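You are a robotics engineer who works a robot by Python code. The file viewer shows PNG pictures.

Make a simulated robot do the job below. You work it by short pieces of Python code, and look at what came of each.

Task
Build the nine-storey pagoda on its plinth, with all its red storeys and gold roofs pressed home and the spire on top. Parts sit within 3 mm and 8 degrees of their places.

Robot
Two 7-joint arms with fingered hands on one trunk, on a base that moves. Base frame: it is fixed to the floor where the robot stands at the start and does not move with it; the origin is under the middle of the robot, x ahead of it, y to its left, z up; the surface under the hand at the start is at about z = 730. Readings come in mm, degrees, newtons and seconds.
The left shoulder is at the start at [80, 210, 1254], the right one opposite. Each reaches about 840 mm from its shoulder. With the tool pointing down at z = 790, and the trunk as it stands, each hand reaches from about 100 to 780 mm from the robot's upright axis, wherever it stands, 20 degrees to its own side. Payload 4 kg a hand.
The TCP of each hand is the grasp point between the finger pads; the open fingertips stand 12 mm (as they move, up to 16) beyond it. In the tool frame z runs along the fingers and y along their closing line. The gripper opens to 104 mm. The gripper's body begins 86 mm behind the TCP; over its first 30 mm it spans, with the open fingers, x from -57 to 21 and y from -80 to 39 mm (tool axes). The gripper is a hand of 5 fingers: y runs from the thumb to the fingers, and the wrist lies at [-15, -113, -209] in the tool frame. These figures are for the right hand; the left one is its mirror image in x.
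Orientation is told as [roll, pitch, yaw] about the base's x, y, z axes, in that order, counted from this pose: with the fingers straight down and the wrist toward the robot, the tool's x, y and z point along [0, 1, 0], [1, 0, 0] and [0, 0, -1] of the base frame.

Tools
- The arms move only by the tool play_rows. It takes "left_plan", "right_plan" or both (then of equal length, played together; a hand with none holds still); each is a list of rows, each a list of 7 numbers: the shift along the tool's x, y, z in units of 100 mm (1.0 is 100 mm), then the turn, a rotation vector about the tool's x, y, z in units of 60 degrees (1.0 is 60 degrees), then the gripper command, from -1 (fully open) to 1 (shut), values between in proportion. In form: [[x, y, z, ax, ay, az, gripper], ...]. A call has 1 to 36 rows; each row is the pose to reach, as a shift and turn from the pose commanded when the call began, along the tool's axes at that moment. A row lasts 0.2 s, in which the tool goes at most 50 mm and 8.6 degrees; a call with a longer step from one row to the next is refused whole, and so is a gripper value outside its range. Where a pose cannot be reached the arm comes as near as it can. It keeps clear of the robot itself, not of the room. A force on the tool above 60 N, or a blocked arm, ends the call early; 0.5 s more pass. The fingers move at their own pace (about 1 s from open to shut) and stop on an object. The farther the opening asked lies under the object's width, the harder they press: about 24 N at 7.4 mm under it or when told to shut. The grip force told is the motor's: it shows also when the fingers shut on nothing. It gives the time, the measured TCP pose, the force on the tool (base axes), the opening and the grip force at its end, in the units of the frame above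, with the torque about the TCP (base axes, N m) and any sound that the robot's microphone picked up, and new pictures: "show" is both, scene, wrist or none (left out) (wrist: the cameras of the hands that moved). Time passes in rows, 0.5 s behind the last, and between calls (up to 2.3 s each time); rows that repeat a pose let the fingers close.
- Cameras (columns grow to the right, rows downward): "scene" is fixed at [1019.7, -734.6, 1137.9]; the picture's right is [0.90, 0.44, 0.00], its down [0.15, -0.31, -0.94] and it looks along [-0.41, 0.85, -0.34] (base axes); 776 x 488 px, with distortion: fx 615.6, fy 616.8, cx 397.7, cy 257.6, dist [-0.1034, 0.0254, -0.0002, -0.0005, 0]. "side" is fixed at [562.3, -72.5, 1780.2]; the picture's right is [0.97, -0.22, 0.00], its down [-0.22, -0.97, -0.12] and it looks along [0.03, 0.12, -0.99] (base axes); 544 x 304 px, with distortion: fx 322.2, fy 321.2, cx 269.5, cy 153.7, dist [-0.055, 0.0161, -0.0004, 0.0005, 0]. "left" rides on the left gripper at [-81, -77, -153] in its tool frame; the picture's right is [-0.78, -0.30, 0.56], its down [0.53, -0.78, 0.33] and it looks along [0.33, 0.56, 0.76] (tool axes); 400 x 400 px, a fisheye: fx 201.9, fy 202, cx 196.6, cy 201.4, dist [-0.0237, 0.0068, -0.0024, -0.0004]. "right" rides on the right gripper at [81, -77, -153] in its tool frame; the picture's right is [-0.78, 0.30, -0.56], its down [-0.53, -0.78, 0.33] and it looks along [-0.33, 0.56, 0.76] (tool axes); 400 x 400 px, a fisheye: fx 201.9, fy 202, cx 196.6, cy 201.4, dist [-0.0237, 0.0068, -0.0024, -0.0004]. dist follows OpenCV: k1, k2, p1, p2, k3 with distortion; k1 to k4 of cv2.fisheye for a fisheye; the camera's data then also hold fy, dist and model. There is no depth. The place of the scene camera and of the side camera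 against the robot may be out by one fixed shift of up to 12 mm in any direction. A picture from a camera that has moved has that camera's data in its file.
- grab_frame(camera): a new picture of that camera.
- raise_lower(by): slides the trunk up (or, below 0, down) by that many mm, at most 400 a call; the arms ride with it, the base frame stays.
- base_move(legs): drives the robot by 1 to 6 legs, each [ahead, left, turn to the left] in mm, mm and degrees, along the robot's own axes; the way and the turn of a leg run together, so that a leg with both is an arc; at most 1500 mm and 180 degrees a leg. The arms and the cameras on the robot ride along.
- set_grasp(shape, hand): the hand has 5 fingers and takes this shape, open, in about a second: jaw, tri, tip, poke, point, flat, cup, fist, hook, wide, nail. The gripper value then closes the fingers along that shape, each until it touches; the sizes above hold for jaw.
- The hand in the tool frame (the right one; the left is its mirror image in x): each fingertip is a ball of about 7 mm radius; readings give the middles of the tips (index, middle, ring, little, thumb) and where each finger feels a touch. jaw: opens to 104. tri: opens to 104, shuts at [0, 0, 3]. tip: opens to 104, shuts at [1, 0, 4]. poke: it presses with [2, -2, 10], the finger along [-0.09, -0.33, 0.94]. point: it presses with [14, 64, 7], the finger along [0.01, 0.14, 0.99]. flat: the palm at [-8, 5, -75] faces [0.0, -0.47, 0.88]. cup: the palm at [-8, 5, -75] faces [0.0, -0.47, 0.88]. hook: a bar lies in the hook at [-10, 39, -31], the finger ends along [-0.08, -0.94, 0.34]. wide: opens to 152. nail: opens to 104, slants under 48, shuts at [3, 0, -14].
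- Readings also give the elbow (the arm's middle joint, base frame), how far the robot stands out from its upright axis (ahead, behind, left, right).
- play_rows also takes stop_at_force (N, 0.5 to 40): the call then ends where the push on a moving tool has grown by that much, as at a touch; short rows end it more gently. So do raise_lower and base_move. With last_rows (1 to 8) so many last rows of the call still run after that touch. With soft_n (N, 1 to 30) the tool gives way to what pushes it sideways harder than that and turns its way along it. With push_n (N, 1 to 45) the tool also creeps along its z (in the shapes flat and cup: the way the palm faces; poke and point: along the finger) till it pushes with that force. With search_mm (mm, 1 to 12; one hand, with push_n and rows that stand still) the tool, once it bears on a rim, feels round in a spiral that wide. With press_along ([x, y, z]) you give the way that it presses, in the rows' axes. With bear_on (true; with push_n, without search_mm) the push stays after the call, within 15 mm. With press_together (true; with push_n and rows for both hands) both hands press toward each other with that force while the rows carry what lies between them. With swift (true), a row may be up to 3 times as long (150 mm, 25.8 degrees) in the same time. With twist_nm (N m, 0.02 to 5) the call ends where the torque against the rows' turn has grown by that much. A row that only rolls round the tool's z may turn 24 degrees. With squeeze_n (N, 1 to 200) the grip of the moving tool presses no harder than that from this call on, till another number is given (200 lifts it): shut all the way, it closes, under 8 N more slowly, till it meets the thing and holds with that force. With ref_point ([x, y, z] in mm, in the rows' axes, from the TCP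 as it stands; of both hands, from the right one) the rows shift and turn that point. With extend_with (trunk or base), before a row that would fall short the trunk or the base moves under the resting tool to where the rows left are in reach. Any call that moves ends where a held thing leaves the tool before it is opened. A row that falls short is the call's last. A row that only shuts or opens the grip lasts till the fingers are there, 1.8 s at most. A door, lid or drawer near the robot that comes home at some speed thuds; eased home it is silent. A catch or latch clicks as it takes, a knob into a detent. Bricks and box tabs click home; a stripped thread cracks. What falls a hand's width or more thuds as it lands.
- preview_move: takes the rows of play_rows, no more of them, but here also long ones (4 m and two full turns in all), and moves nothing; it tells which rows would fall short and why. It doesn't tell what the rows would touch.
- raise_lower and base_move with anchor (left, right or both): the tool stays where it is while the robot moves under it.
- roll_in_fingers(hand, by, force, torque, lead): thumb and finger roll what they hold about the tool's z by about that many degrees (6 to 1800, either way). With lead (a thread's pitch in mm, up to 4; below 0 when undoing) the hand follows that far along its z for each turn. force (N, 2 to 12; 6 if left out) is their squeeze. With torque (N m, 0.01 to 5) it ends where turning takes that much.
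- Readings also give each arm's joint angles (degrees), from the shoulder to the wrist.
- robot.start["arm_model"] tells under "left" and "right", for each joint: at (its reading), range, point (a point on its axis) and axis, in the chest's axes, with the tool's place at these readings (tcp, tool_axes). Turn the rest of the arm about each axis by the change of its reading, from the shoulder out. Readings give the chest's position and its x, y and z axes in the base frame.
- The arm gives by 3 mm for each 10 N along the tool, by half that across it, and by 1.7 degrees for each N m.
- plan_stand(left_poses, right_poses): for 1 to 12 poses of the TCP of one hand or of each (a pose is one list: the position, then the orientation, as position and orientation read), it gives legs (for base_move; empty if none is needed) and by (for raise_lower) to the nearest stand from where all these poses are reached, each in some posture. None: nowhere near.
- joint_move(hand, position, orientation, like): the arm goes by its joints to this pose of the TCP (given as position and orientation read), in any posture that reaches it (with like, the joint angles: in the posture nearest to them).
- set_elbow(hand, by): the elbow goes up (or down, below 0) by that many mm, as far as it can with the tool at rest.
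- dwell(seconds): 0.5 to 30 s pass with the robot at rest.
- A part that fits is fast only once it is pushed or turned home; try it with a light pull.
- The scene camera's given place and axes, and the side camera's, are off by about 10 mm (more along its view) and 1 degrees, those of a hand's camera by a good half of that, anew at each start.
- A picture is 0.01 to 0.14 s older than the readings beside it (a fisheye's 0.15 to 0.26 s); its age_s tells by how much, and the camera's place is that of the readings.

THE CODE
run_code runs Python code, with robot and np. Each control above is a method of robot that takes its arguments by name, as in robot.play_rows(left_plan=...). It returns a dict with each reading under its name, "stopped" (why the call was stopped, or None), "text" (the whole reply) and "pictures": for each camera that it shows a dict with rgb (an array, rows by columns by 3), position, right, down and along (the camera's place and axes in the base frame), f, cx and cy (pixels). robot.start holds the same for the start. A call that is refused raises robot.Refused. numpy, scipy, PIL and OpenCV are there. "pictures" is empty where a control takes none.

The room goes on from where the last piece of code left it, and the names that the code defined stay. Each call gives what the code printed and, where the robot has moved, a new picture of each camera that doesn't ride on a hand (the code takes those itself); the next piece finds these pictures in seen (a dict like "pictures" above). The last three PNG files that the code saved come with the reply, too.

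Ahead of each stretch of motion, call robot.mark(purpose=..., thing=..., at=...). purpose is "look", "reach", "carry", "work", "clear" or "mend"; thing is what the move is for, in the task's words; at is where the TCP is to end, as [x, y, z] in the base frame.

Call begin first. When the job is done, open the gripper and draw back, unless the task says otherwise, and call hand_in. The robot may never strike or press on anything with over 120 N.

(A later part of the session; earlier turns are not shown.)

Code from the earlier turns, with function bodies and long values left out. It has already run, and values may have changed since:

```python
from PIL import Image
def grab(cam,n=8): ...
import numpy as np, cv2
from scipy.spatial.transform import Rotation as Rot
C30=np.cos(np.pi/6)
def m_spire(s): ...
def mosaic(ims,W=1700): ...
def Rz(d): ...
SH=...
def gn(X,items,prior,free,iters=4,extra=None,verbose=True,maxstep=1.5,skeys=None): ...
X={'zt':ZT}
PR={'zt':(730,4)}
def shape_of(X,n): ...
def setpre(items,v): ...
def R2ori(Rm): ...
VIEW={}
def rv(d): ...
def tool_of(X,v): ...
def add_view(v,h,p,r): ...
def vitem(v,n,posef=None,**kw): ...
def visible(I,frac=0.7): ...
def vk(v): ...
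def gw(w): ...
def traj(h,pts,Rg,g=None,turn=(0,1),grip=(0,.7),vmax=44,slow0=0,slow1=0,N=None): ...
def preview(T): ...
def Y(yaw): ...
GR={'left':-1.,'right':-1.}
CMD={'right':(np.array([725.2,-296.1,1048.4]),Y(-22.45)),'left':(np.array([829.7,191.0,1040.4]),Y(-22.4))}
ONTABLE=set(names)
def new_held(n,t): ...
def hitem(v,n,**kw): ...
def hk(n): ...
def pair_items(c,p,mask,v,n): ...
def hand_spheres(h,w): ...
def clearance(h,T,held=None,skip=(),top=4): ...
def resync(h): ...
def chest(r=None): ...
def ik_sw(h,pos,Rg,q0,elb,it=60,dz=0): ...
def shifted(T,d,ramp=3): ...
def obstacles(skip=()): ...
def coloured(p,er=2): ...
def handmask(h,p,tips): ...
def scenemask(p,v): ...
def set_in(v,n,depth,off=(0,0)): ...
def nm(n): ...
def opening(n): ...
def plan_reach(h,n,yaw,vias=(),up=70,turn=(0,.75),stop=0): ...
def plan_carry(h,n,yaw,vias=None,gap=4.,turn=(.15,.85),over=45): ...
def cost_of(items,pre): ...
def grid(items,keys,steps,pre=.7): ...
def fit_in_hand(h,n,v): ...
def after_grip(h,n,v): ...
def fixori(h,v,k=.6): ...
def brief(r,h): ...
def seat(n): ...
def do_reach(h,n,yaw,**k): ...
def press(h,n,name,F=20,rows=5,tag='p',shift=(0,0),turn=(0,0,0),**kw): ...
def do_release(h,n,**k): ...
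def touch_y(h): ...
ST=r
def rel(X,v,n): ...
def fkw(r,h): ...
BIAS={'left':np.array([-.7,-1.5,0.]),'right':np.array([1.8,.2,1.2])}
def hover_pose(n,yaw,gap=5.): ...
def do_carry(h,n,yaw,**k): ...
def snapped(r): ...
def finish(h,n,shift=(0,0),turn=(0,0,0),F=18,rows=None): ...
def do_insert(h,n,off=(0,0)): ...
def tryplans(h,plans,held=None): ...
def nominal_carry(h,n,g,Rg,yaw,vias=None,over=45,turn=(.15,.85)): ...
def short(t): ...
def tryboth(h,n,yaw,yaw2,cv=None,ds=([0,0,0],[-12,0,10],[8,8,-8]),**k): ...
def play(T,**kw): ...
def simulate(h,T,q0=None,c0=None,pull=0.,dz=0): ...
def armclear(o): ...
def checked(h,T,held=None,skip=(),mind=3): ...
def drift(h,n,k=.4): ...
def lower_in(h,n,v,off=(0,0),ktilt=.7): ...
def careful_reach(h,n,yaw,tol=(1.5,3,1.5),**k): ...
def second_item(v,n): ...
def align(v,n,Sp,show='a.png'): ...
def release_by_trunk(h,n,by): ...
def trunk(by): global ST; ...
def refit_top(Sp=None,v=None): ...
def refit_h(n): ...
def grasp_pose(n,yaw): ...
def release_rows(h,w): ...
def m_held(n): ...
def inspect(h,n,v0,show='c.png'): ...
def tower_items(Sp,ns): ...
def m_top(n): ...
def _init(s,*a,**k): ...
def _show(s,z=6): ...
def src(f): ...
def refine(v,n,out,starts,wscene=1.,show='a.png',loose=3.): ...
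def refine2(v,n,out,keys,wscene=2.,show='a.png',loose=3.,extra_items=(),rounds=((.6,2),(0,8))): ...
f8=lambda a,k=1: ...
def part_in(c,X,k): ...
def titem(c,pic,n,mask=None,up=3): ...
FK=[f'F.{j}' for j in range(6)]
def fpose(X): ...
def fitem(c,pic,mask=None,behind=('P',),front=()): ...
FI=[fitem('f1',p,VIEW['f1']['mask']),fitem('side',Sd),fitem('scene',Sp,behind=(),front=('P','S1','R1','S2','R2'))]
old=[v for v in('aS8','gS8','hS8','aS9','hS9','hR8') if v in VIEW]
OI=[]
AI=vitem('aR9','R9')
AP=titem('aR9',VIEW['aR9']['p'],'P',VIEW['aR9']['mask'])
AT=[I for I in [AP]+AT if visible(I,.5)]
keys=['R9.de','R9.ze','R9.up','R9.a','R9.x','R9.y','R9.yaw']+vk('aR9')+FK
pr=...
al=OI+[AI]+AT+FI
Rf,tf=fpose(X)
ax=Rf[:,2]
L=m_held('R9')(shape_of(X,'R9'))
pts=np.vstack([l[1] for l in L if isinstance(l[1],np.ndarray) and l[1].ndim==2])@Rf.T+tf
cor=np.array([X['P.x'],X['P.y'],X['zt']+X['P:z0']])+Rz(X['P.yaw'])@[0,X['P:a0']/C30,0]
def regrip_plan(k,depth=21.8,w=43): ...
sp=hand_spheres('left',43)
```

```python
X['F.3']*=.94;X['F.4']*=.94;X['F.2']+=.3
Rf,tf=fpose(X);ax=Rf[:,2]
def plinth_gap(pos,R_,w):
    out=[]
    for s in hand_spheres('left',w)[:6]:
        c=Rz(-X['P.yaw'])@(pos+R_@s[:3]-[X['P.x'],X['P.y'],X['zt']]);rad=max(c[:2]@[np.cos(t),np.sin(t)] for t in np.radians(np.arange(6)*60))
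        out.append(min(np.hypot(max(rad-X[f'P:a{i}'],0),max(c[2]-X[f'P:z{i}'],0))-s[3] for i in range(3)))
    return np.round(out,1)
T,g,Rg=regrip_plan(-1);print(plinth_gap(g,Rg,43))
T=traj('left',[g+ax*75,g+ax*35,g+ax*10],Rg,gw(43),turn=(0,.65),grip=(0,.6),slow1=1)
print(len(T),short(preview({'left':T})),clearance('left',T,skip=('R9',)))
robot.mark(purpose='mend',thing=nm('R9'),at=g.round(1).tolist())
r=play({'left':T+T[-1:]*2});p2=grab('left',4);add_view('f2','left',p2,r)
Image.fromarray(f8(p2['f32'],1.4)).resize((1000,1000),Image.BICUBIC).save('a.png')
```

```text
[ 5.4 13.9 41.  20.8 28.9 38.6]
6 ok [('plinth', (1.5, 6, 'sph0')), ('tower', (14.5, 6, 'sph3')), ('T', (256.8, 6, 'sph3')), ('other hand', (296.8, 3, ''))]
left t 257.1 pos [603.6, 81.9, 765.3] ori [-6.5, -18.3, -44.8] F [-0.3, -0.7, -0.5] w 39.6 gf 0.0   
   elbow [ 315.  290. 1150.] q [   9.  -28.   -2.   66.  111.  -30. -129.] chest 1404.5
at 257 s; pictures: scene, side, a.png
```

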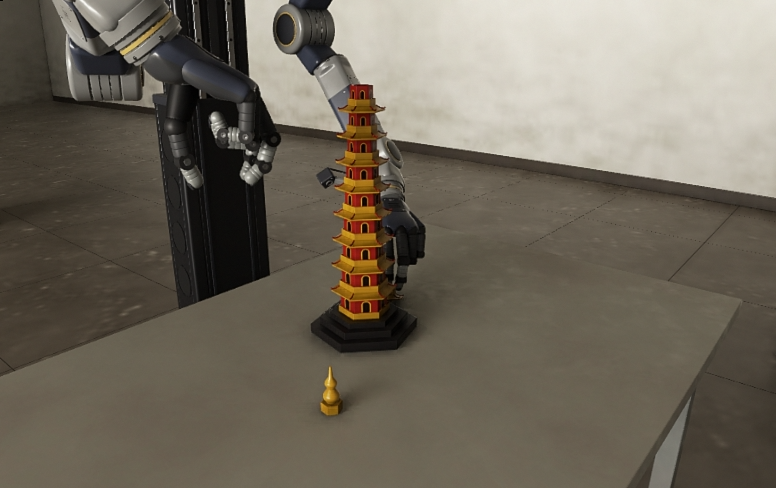

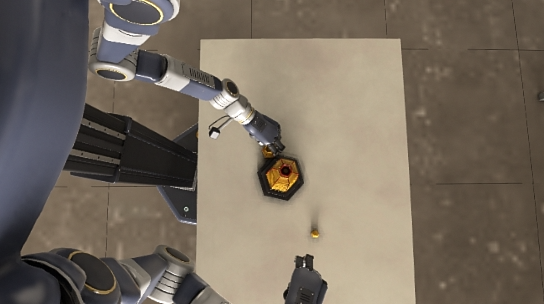

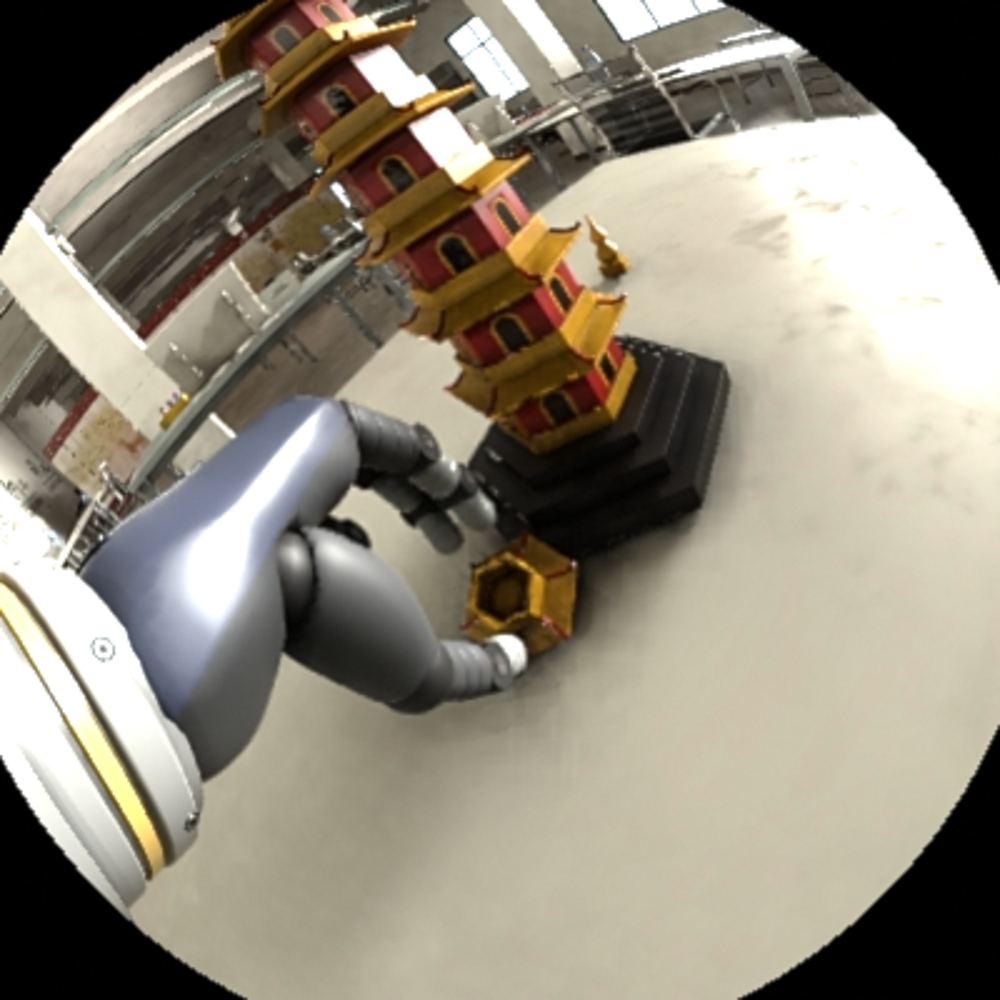

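```python
def loc_tower(v,ns,sd=(1.,.25)):
    its=[titem(v,VIEW[v]['p'],n,VIEW[v]['mask'],up=4) for n in ns];pr={k:(0,sd[0] if k[-1] in'012' else sd[1]) for k in vk(v)}
    for pre,it in((1.2,3),(0,4)):
        setpre(its,pre);gn(X,its,pr,vk(v),iters=it,verbose=False)
    print(v,[round(X[k],2) for k in vk(v)],tool_of(X,v)[0],R2ori(tool_of(X,v)[1]),[round(I['b'].cost/I['b'].cost0,2) for I in its]);return its,pr
T2I,pr2=loc_tower('f2',('P','S1','R1','S2','R2','S3'))
F2=fitem('f2',p2,VIEW['f2']['mask'])
def rest(X):
    Rf,tf=fpose(X);L=m_held('R9')(shape_of(X,'R9'));pts=np.vstack([l[1] for l in L if isinstance(l[1],np.ndarray)])@Rf.T+tf
    return pts[:,2].min()-X['zt'],(Rf.T@(cor-tf))[2]-(shape_of(X,'R9')['ze']-shape_of(X,'R9')['fa'])
def roof_in_tool(v):
    t,Rt=tool_of(X,v);Rf,tf=fpose(X);return Rt.T@(tf+Rf[:,2]*20-t)+[0,0,20],np.degrees(Rot.from_matrix((Rf@Y(-60)).T@Rt).as_rotvec())
pr=dict(pr2);pr.update({k:(X[k],s_) for k,s_ in zip(FK,[2,2,1.,4,4,6])})
for k in('R9.de','R9.ze','R9.up','R9.a'): pr[k]=PR[k]
al=T2I+[F2]+FI;keys=vk('f2')+FK+['R9.de','R9.ze','R9.up','R9.a']
for pre,it in((.8,3),(0,6)):
    setpre(al,pre);gn(X,al,pr,keys,iters=it,verbose=False)
    print({k:round(X[k],2) for k in keys},rest(X),roof_in_tool('f2'))
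print(tool_of(X,'f2')[0],CMD['left'][0],ST['left_fingertips'])
m=mosaic([I['b'].show() for I in [F2]+FI],900);Image.fromarray(m).resize((2*m.shape[1],2*m.shape[0]),Image.BICUBIC).save('a.png')
```

```text
f2 [-0.03, -0.3, -1.55, 0.03, -0.18, -0.02] [602.58  82.83 766.05] [ -6.62 -18.28 -44.72] [0.63, 0.42, 0.45, 0.46, 0.52, 0.48]
{'f2.0': -0.14, 'f2.1': -0.36, 'f2.2': -1.38, 'f2.3': -0.04, 'f2.4': -0.12, 'f2.5': -0.13, 'F.0': 606.58, 'F.1': 72.22, 'F.2': 733.78, 'F.3': -17.62, 'F.4': -10.62, 'F.5': 14.37, 'R9.de': -0.61, 'R9.ze': 1.04, 'R9.up': -0.03, 'R9.a': 13.52} (np.float64(-1.0937382928477746), np.float64(-0.08801235695343301)) (array([-1.28, -0.89, 34.04]), array([ 1.64, -1.62, -0.32]))
{'f2.0': -0.04, 'f2.1': -0.23, 'f2.2': -1.54, 'f2.3': 0.01, 'f2.4': -0.22, 'f2.5': -0.01, 'F.0': 606.74, 'F.1': 72.58, 'F.2': 733.51, 'F.3': -16.8, 'F.4': -10.99, 'F.5': 14.28, 'R9.de': -0.48, 'R9.ze': 0.98, 'R9.up': -0.03, 'R9.a': 13.57} (np.float64(-1.1257690694943676), np.float64(0.3541273026332137)) (array([-1.25, -1.12, 34.39]), array([ 1.35, -2.54, -0.41]))
[602.62  82.77 766.07] [602.8   80.77 764.92] [[-9.5, 28.9, 3.9], [9.2, 27.3, 4.4], [25.4, -7.0, -56.0], [36.5, -7.7, -61.4], [-0.1, -29.1, 3.1]]
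at 257 s; pictures: a.png
```

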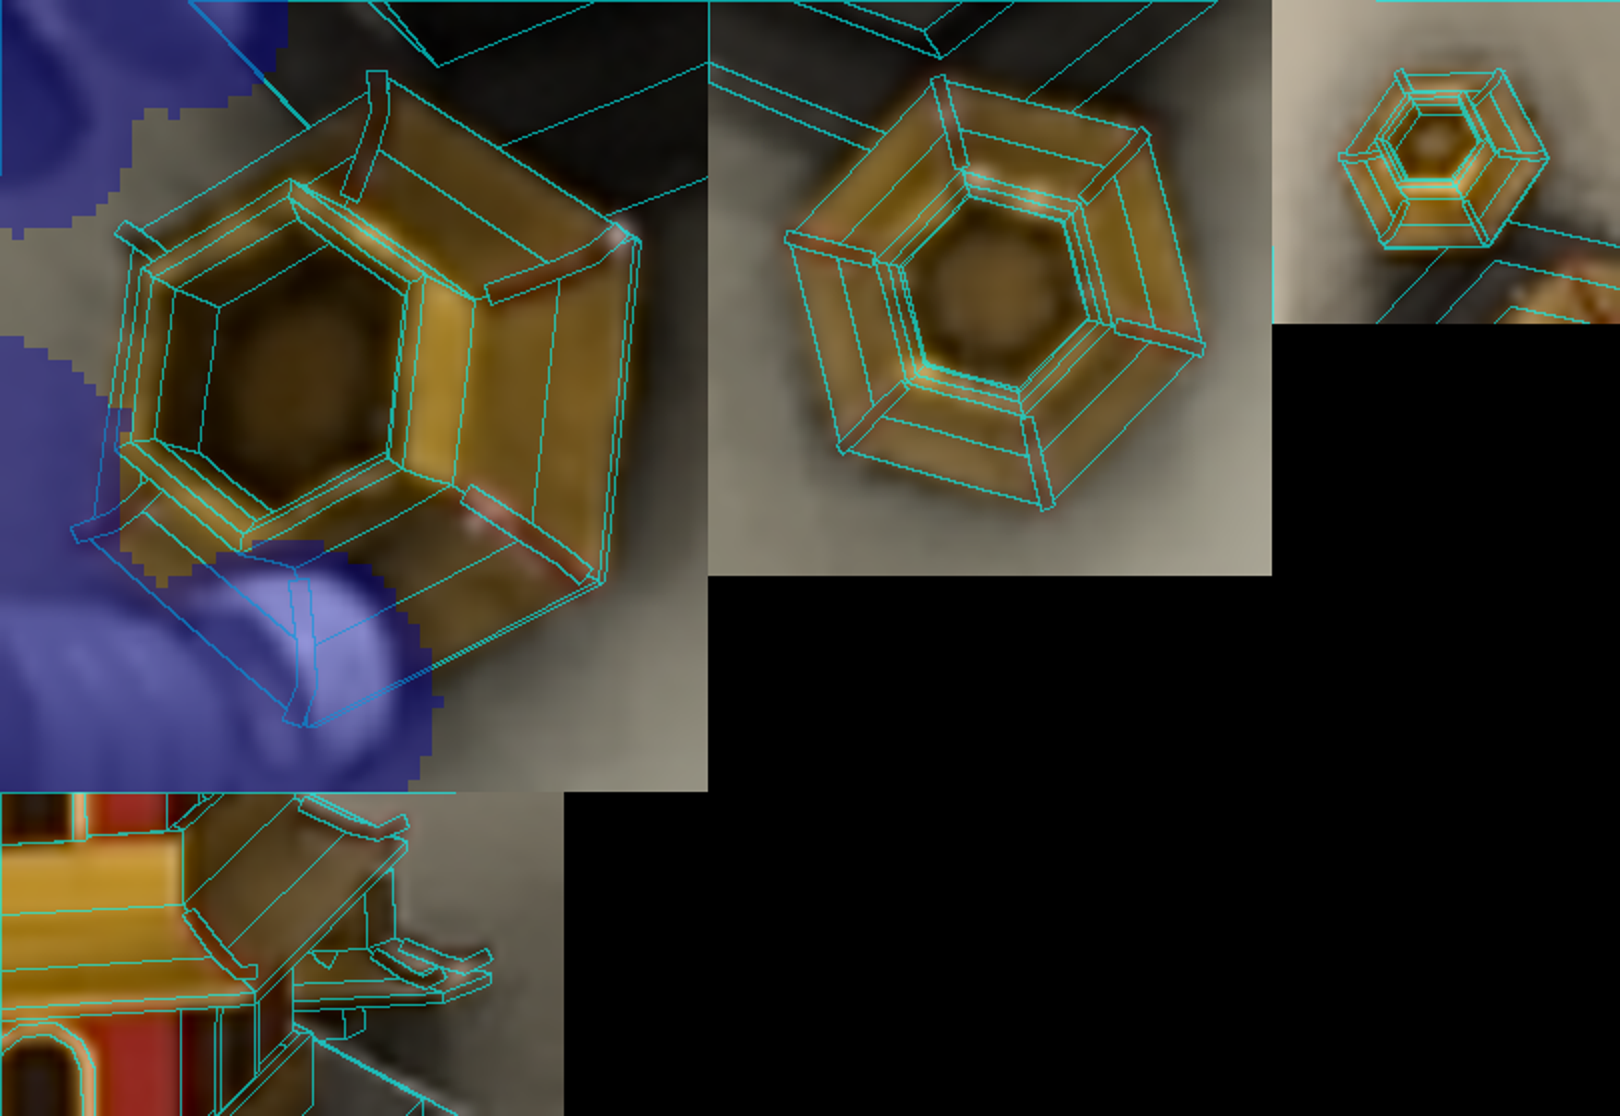

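```python
t,Rt=tool_of(X,'f2');Rf,tf=fpose(X);ax=Rf[:,2]
Rg=Rt@rv(-.7*roof_in_tool('f2')[1]);tw=tf+ax*(21.8+.4)-Rg@[0,-1.4,0]
dlt=tw-t;print(dlt,Rt.T@dlt)
gc=CMD['left'][0]+dlt;Rc_=Rg@Rt.T@CMD['left'][1]
print(plinth_gap(tw,Rg,40))
c0=CMD['left'][0]
robot.mark(purpose='mend',thing=nm('R9'),at=gc.round(1).tolist())
r=play({'left':[(c0+.65*dlt,Rc_,GR['left']),(gc,Rc_,GR['left']),(gc,Rc_,GR['left'])]});p3=grab('left',4);add_view('f3','left',p3,r)
T3I,pr3=loc_tower('f3',('P','S1','R1','S2','R2','S3'))
F3=fitem('f3',p3,VIEW['f3']['mask']);al=T3I+[F3]
for pre,it in((.8,2),(0,4)):
    setpre(al,pre);gn(X,al,pr3,vk('f3'),iters=it,verbose=False);print(roof_in_tool('f3'),[round(X[k],2) for k in vk('f3')])
print(tool_of(X,'f3')[0],CMD['left'][0],ST['left_fingertips'],ST.get('left_touch'))
m=F3['b'].show();Image.fromarray(m).resize((2*m.shape[1],2*m.shape[0]),Image.BICUBIC).save('a.png')
```

```text
[  0.88  -4.75 -11.25] [-1.35  0.23 12.17]
[ 5.1 13.9 39.2 20.3 28.7 37.9]
left t 258.1 pos [604.2, 77.6, 753.8] ori [-4.7, -19.4, -44.9] F [0.6, -0.8, -0.1] w 39.6 gf 0.1   
   elbow [ 319.  276. 1144.] q [  14.  -26.   -5.   61.  114.  -32. -137.] chest 1404.5
f3 [-1.23, -0.69, -1.43, 0.13, -0.18, 0.04] [603.09  77.21 754.53] [ -4.9  -19.21 -44.93] [0.63, 0.41, 0.45, 0.43, 0.49, 0.5]
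(array([ 1.  , -1.55, 21.65]), array([ 0.43, -0.81, -0.24])) [-1.35, -0.69, -1.32, 0.1, -0.14, -0.07]
(array([ 0.85, -1.88, 21.58]), array([ 0.48, -0.88, -0.1 ])) [-1.21, -0.37, -1.25, 0.15, -0.21, 0.07]
[603.35  76.95 754.46] [603.75  75.91 753.35] [[-9.5, 28.9, 3.9], [9.2, 27.3, 4.4], [25.4, -7.0, -56.0], [36.5, -7.7, -61.4], [-0.1, -29.1, 3.1]] None
at 258 s; pictures: scene, side, a.png
```

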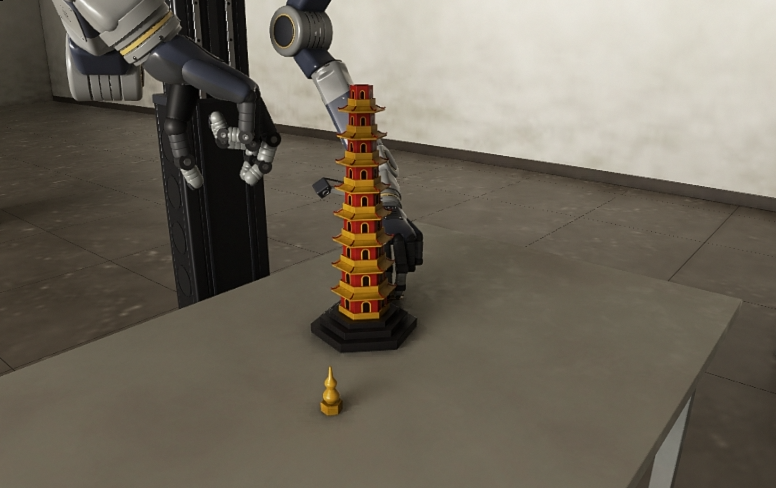

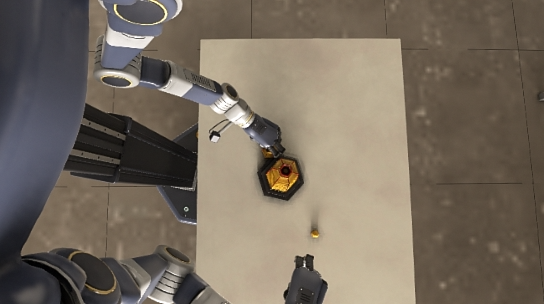

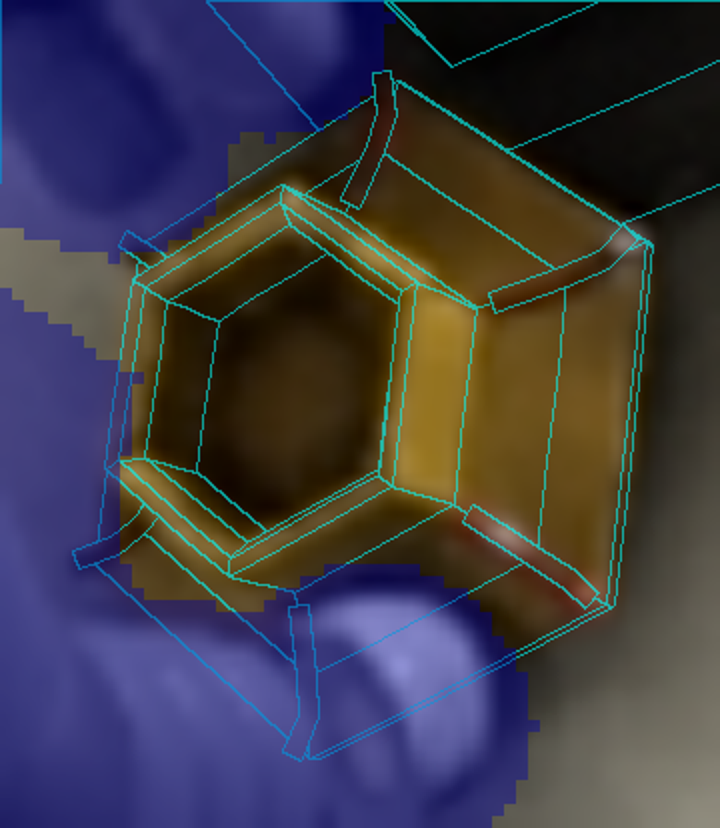

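```python
robot.mark(purpose='mend',thing=nm('R9'),at=CMD['left'][0].round(1).tolist())
r=play({'left':[(CMD['left'][0],CMD['left'][1],1.)]*3},squeeze_n=14)
print(ST['left_fingertips'],ST.get('left_touch'))
p4=grab('left',4);add_view('f4','left',p4,r)
T4I,pr4=loc_tower('f4',('P','S1','R1','S2','R2','S3'))
t,Rt=tool_of(X,'f4');Rf,tf=fpose(X);new_held('R9',Rt.T@(tf-t));print([X[k] for k in hk('R9')],[PR[k] for k in hk('R9')])
I=hitem('f4','R9');grid([I],hk('R9')[:2],[np.arange(-3,3.1,1)]*2)
pr=dict(PR);pr['HR9.2']=(X['HR9.2'],.7)
for pre in(.6,0): I['pre']=pre;gn(X,[I],pr,hk('R9'),iters=4,verbose=False);print(np.array([X[k] for k in hk('R9')]))
m=I['b'].show();Image.fromarray(m).resize((2*m.shape[1],2*m.shape[0]),Image.BICUBIC).save('a.png')
Image.fromarray(np.clip(p4['f32']*1.7,0,255).astype(np.uint8)).crop((150,185,250,285)).resize((700,700),Image.BICUBIC).save('b.png')
```

```text
left t 259.6 pos [603.3, 78.0, 753.9] ori [-4.7, -19.5, -44.9] F [-0.6, 0.9, 3.0] w 19.4 gf 14.0   
   elbow [ 319.  277. 1144.] q [  14.  -26.   -5.   62.  114.  -32. -137.] chest 1404.5 left_touch: [[-7.7, 13.2, 5.0], [7.7, 14.0, 7.5], -, -, [0.2, -16.8, 4.7]]
[[-9.3, 16.7, 4.8], [8.3, 16.8, 4.6], [25.7, -7.4, -59.0], [35.6, -7.7, -64.9], [0.3, -19.6, 2.9]] [[-7.7, 13.2, 5.0], [7.7, 14.0, 7.5], None, None, [0.2, -16.8, 4.7]]
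f4 [-0.7, 0.35, -1.94, 0.24, -0.22, 0.07] [603.37  77.3  755.08] [ -4.91 -19.23 -44.98] [0.6, 0.4, 0.45, 0.43, 0.49, 0.5]
[0.9516319433018312, -1.7106398772412272, 22.255409099459857, 0.0, 0.0, 0.0] [(0.9516319433018312, 1.5), (-1.7106398772412272, 1.5), (22.255409099459857, 1.5), (0.0, 2.5), (0.0, 2.5), (0.0, 2.5)]
[ 0.77 -1.31 21.97 -0.64  0.3  -0.42]
[ 0.96 -1.19 22.24 -0.45  1.22 -0.33]
at 260 s; pictures: scene, side, a.png, b.png
```

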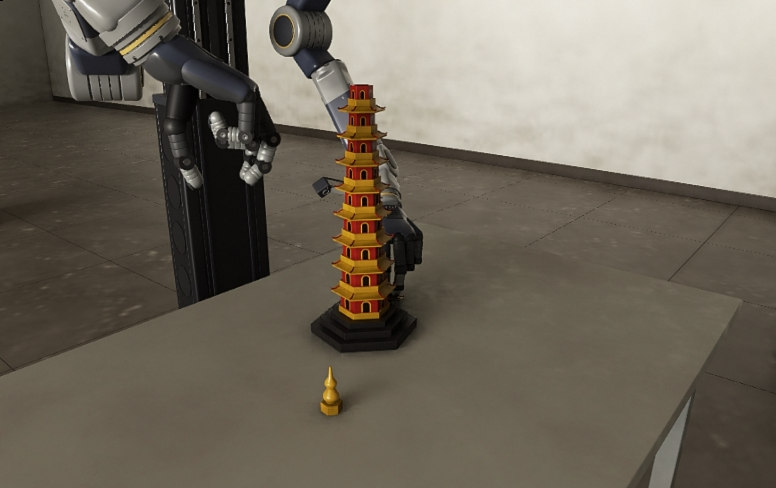

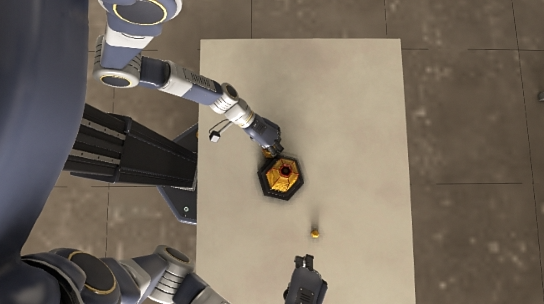

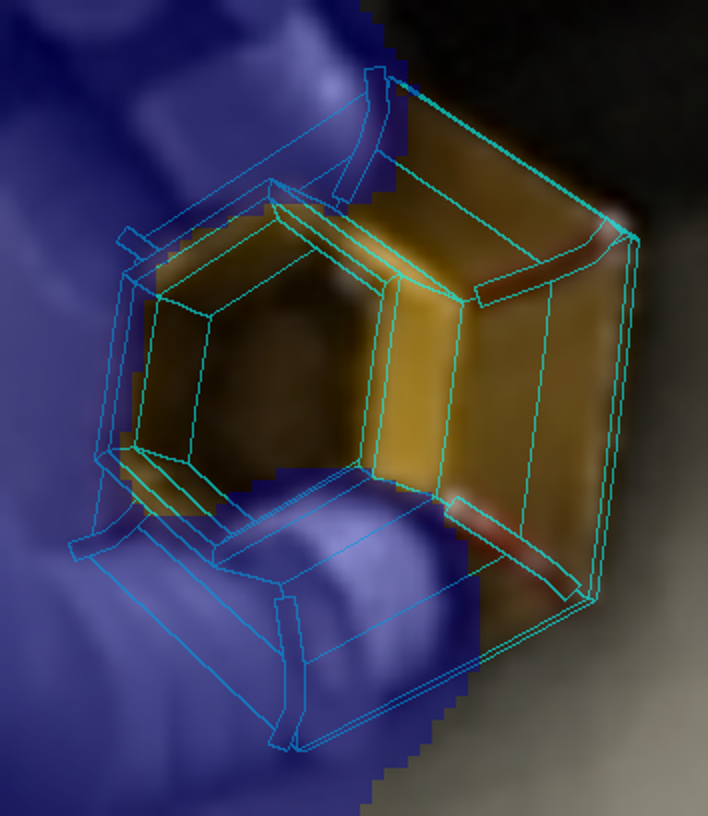

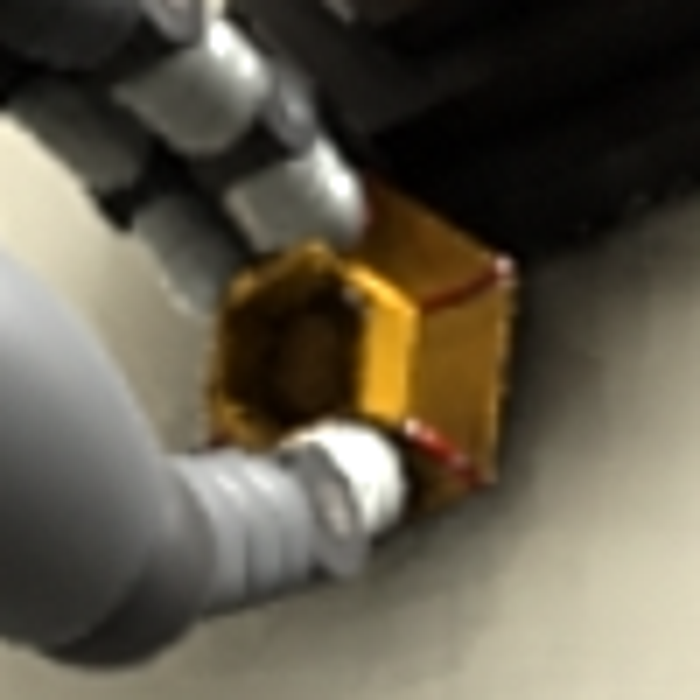

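```python
c0,R0=CMD['left'];ax=-R0[:,2]
T=[(c0+ax*8,R0,1.),(c0+ax*22+[0,4,0],R0,1.),(c0+ax*36+[2,14,0],R0,1.)]
print(short(preview({'left':T})),clearance('left',T,skip=('R9',)))
robot.mark(purpose='carry',thing=nm('R9'),at=T[-1][0].round(1).tolist())
r=play({'left':T+T[-1:]});print(ST['left_fingertips'],ST.get('left_touch'))
p5=grab('left',4);add_view('f5','left',p5,r)
I=hitem('f5','R9');pr=dict(PR)
for k in hk('R9'): pr[k]=(X[k],1. if k[-1] in '012' else 2.5)
for pre in(.6,0): I['pre']=pre;gn(X,[I],pr,hk('R9'),iters=4,verbose=False);print(np.array([X[k] for k in hk('R9')]))
m=I['b'].show();Image.fromarray(m).resize((2*m.shape[1],2*m.shape[0]),Image.BICUBIC).save('a.png')
```

```text
ok [('plinth', (0.8, 1, 'sph0')), ('tower', (25.4, 1, 'sph3')), ('T', (270.2, 1, 'sph3')), ('other hand', (316.6, 1, ''))]
left t 260.7 pos [599.9, 102.1, 785.2] ori [-4.7, -19.4, -44.9] F [0.2, -0.3, 0.0] w 19.8 gf 14.4   
   elbow [ 296.  297. 1162.] q [   6.  -32.    1.   72.  110.  -31. -128.] chest 1404.1 left_touch: [[-7.9, 11.3, 3.9], [8.2, 13.1, 5.2], -, -, [0.7, -15.7, 4.0]]
[[-8.8, 16.2, 3.8], [8.3, 16.8, 4.6], [24.3, -5.2, -65.4], [37.0, -6.2, -69.7], [0.3, -19.6, 2.9]] [[-7.9, 11.3, 3.9], [8.2, 13.1, 5.2], None, None, [0.7, -15.7, 4.0]]
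[ 1.47 -1.24 22.84 -0.76  1.45 -0.16]
[ 0.96 -1.48 22.47 -1.63  1.37 -0.63]
at 261 s; pictures: scene, side, a.png
```

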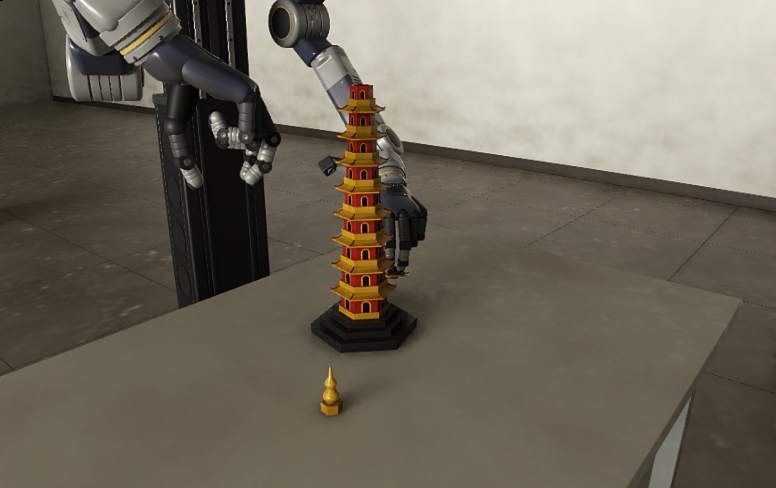

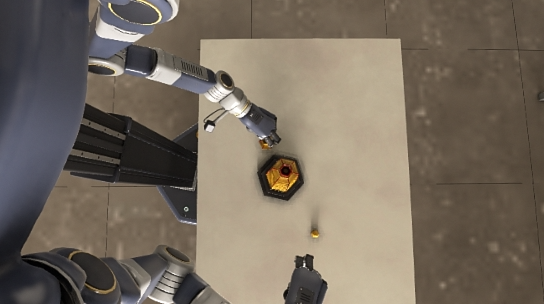

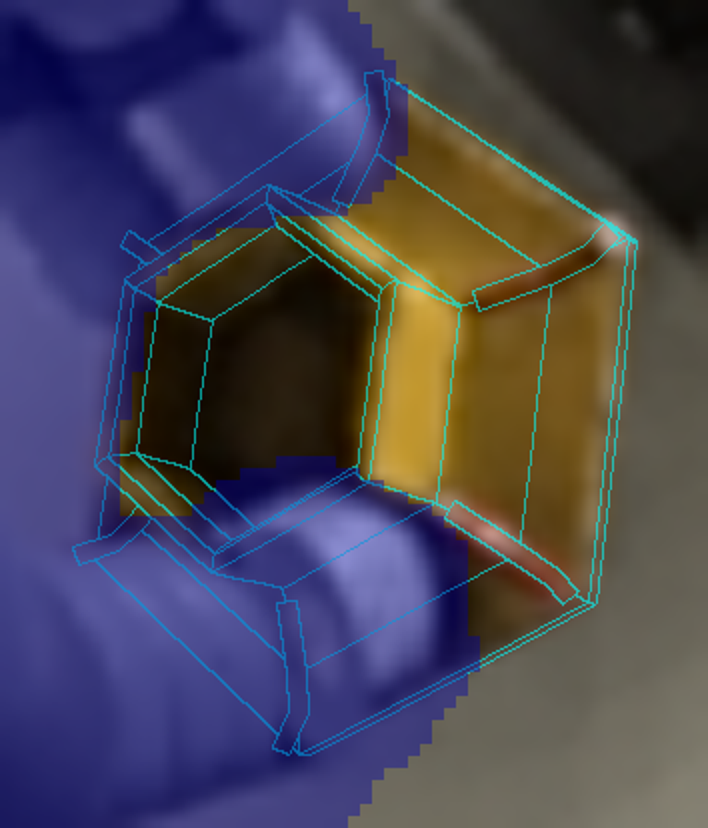

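```python
print(ONTABLE)
for k in hk('R9'): PR[k]=(X[k],1.2 if k[-1] in'012' else 1.5)
T,tp_=plan_carry('left','R9',-55,vias=[[615,130,855],[660,110,1020],[650,45,1135]],gap=5.5)
pv=[short(preview({'left':shifted(T,d)})) for d in([0,0,0],[-12,0,10],[8,8,-8])];print(pv);assert all(q=='ok' for q in pv)
out=do_carry('left','R9',-55,vias=[[615,130,855],[660,110,1020],[650,45,1135]],gap=5.5)
print(ST['left_touch'],ST['left_gripper_force'],ST['left_fingertips'])
Sp=grab('scene',6)
Image.fromarray(np.clip(Sp['f32'],0,255).astype(np.uint8)).crop((325,50,400,116)).resize((900,792),Image.BICUBIC).save('b.png')
```

```text
{'P', 'T'}
['ok', 'ok', 'ok']
13 rows: every row is in reach [('tower', (5.3, 13, 'part')), ('plinth', (17.0, 1, 'part')), ('other hand', (147.8, 13, '')), ('T', (285.8, 1, 'part'))]
  arm to tower 174 end joints [-22.   0. -16. 130.  -5. -93.   5.]
  on the way [('plinth', (17.0, 1, 'part')), ('tower', (26.0, 10, 'part'))]
left t 264.2 pos [616.1, -18.8, 1107.1] ori [0.6, -0.8, -54.3] F [-0.5, 0.0, 0.6] w 19.5 gf 10.1   
   elbow [ 454.  274. 1106.] q [-22.  -1. -17. 131.  -5. -93.   5.] chest 1405.1 left_touch: [[-9.0, 11.7, 3.9], [6.1, 13.0, 4.2], -, -, [-0.2, -14.7, 3.9]]
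hR9 ['P', 'T'] delta [-0.32  0.22  0.33 -0.02 -0.16  0.43] tcp [ 616.48  -20.28 1106.  ] [  0.47  -0.84 -54.74]
  pre 1.2 [-2.51  1.63 31.04] [ 0.46  2.26 -1.31]
  pre 0.6 [-2.78  1.65 31.84] [ 0.12  1.58 -0.57]
  pre 0 [-2.7   1.34 31.99] [ 0.28  1.78 -0.62]
 held [ 0.12 -1.37 21.68 -1.86  2.06 -1.38] sd [0.23 0.31 0.37 0.55 0.65 0.5 ] 
 tcp [ 615.79  -20.61 1107.06] [  0.56  -0.81 -54.51] cmd [ 616.56  -20.58 1107.55] [  0.66  -0.77 -54.54] top [ 618.14  -20.89 1053.37    4.72] rim,home [25.9 22.4]
[[-9.0, 11.7, 3.9], [6.1, 13.0, 4.2], None, None, [-0.2, -14.7, 3.9]] 10.1 [[-8.8, 16.2, 3.8], [8.3, 16.8, 4.6], [26.4, -4.0, -66.2], [37.2, -4.4, -70.4], [0.3, -19.6, 2.9]]
at 264 s; pictures: scene, side, a.png, b.png
```

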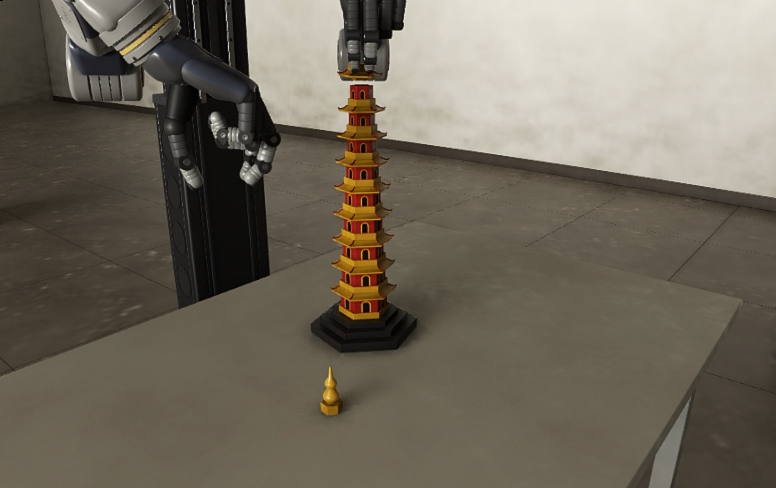

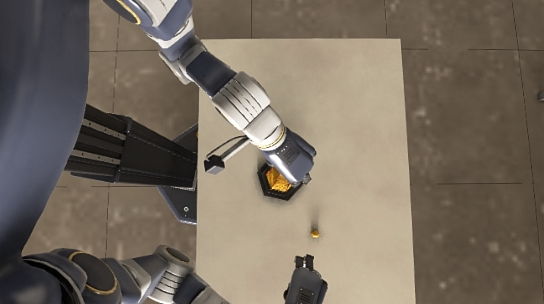

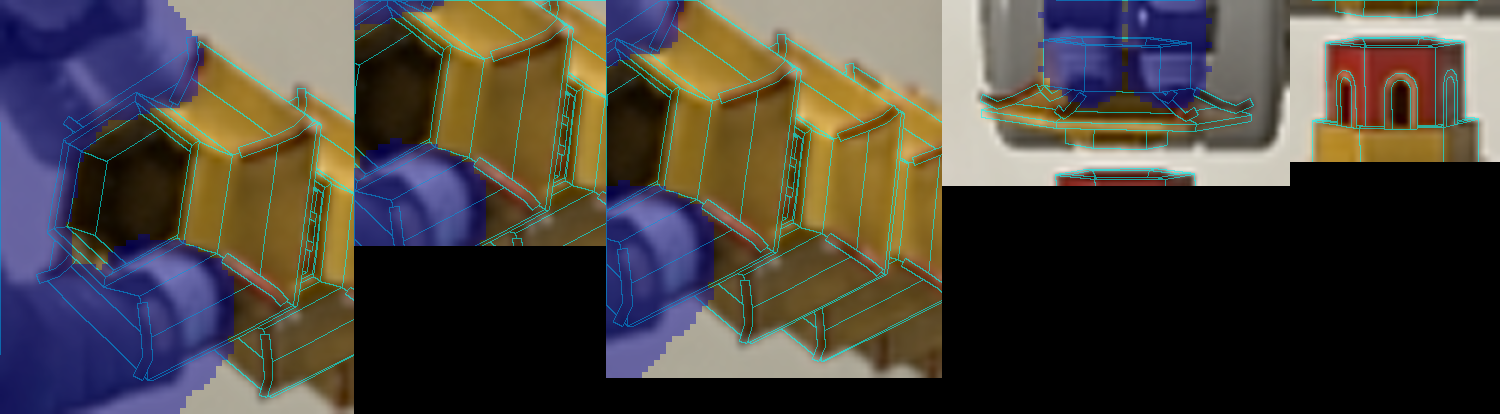

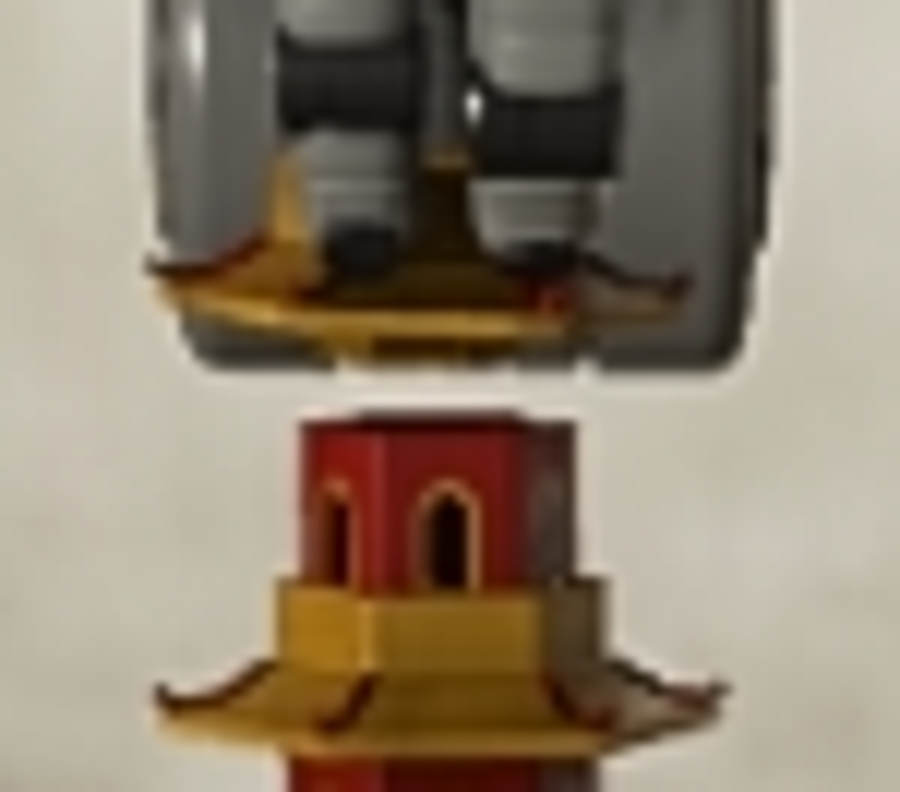

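```python
lm,A,B=out;B=pair_items('scene',Sp,scenemask(Sp,'hR9'),'hR9','R9')
refine2('hR9','R9',(lm,A,B),['R8.de','R8.ze'],wscene=1.5,loose=1.5,show='c.png')
d,e=rel(X,'hR9','R9');assert np.hypot(d[0]+2.7,d[1]-1.34)<.9
do_insert('left','R9',off=(-.5,.35))
```

```text
[0.36 0.32 0.4  0.34 0.19] [-2.59  1.3  32.02] [ 0.11  1.72 -0.9 ] {'R8.de': -0.83, 'R8.ze': 1.34} [-0.03 -1.39 21.56 -1.89  1.87 -1.66]
[0.46 0.41 0.51 0.4  0.26] [-2.89  1.45 32.19] [ 0.68  2.1  -0.38] {'R8.de': -0.84, 'R8.ze': 1.2} [ 0.04 -1.62 21.57 -1.89  2.57 -1.15]
left t 265.4 pos [618.4, -21.9, 1095.9] ori [1.8, -2.3, -53.8] F [0.3, 0.3, -1.0] w 19.5 gf 9.7   
   elbow [ 444.  284. 1108.] q [-23.  -4. -17. 130.  -8. -88.   5.] chest 1405.1 left_touch: [[-10.1, 11.5, 4.1], [6.4, 13.2, 5.0], -, -, [-0.1, -14.9, 3.7]]
sR9113 ['P', 'T'] delta [-0.63 -0.04  1.42 -0.02 -0.17  0.12] tcp [ 618.32  -22.63 1093.67] [  1.56  -2.27 -53.94]
  pre 1.2 [-0.03  0.06 21.39] [ 0.22  0.63 -0.5 ]
  pre 0.6 [ 0.22 -0.08 21.45] [ 0.07  0.45 -0.82]
  pre 0 [ 0.09 -0.03 21.74] [0.3  0.58 0.07]
 held [-0.27 -2.09 21.4  -1.8   2.75 -1.33] sd [0.22 0.24 0.35 0.64 0.52 0.47] 
 tcp [ 618.51  -22.25 1096.62] [  1.48  -2.19 -53.92] cmd [ 618.42  -21.73 1096.98] [  1.52  -2.12 -54.02] top [ 617.9   -21.03 1053.42    4.71] rim,home [25.9 22.4]
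  depth 4.2 off [ 0.09 -0.03] turn [0.3  0.58 0.07]
left t 266.7 pos [618.9, -23.0, 1095.1] ori [1.5, -2.9, -53.9] F [-0.9, 1.4, 17.4] w 19.7 gf 13.5 | HEARD snap 
   elbow [ 439.  287. 1109.] q [-22.  -4. -17. 130.  -7. -86.   5.] chest 1405.0 left_touch: [[-10.8, 13.8, 7.0], [5.6, 14.5, 6.5], -, -, [-1.2, -19.6, 7.6]]
  R9 sits at [ 617.79  -21.13 1073.93    4.72] above the one below: 20.51
  home would be 22.40
  snap True height over home -1.89
at 267 s; pictures: scene, side, c.png, a.png, b.png
```

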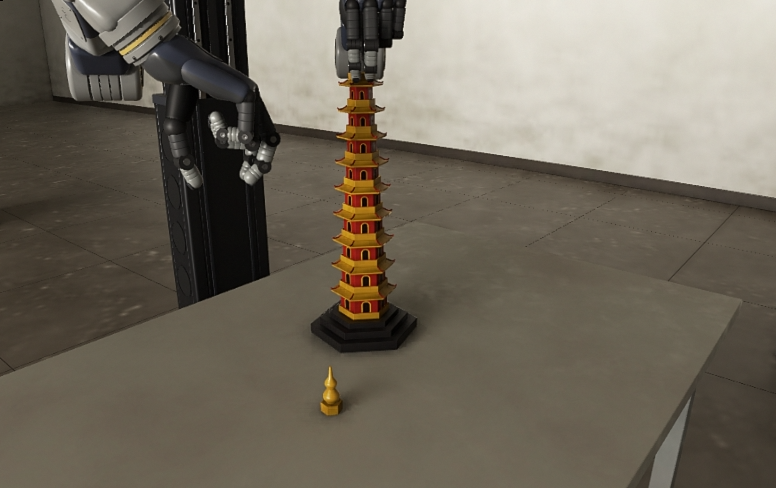

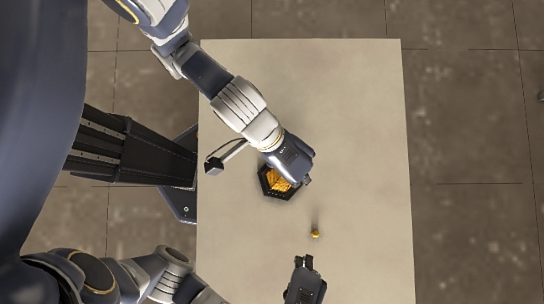

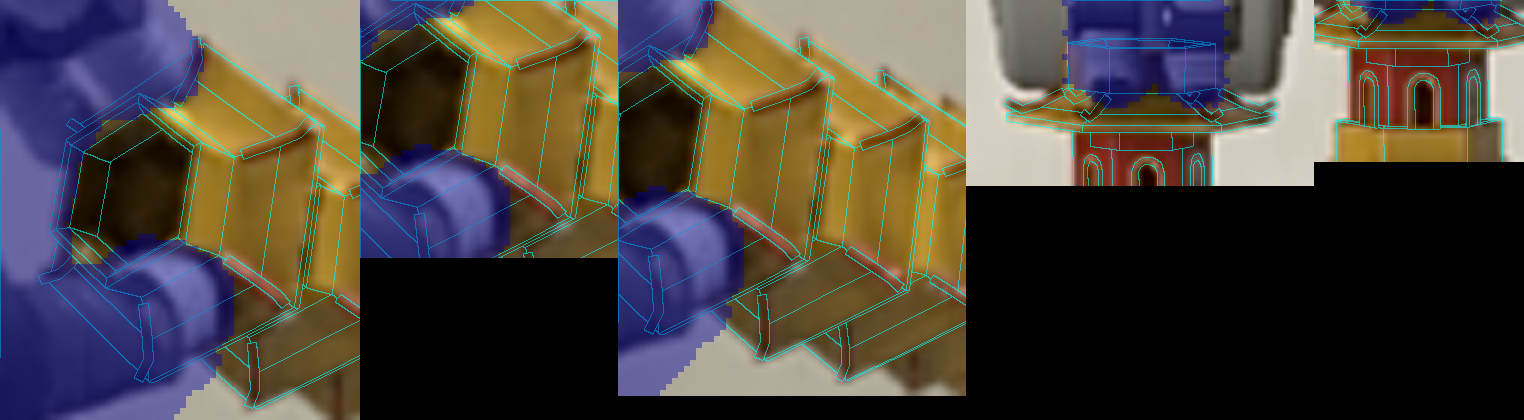

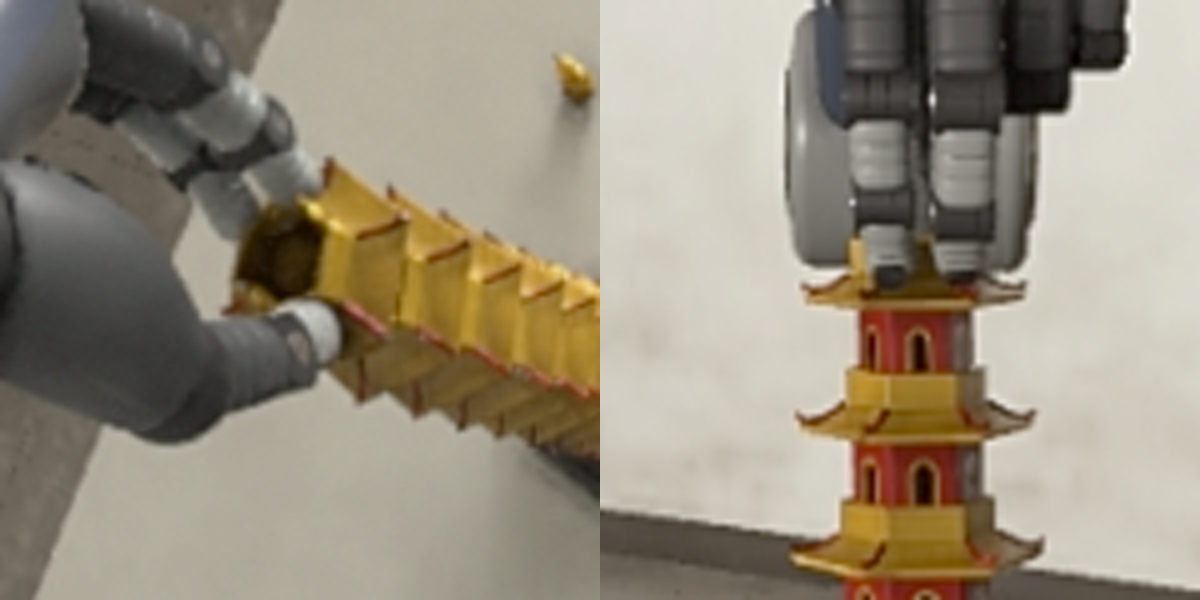

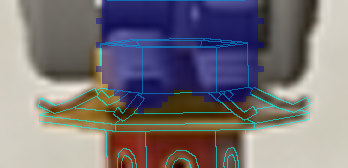

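```python
print({k:round(X[k],2) for k in X if k.startswith('T')},SH['T'])
f=m_spire;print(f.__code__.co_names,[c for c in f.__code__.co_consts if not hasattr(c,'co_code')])
Sp=grab('scene',10);Sd=grab('side',8);pR=grab('right',6)
a=Image.fromarray(f8(Sp['f32'],1.3)).crop((305,360,357,422)).resize((832,992),Image.BICUBIC)
b=Image.fromarray(f8(pR['f32'],1.1)).crop((150,222,182,254)).resize((496,496),Image.BICUBIC)
c=Image.fromarray(f8(Sd['f32'],1.1)).crop((303,222,327,246)).resize((496,496),Image.BICUBIC)
Image.fromarray(np.hstack([np.array(a),np.vstack([np.array(b),np.array(c)])])).save('a.png')
```

```text
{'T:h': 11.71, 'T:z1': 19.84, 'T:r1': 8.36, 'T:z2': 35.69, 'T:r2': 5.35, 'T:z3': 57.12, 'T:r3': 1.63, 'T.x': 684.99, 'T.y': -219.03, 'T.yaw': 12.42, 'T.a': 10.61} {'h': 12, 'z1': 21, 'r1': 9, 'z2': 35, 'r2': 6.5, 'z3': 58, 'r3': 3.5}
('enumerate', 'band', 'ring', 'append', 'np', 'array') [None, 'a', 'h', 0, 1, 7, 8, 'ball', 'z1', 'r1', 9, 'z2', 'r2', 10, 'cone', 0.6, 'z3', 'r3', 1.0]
at 267 s; pictures: a.png
```

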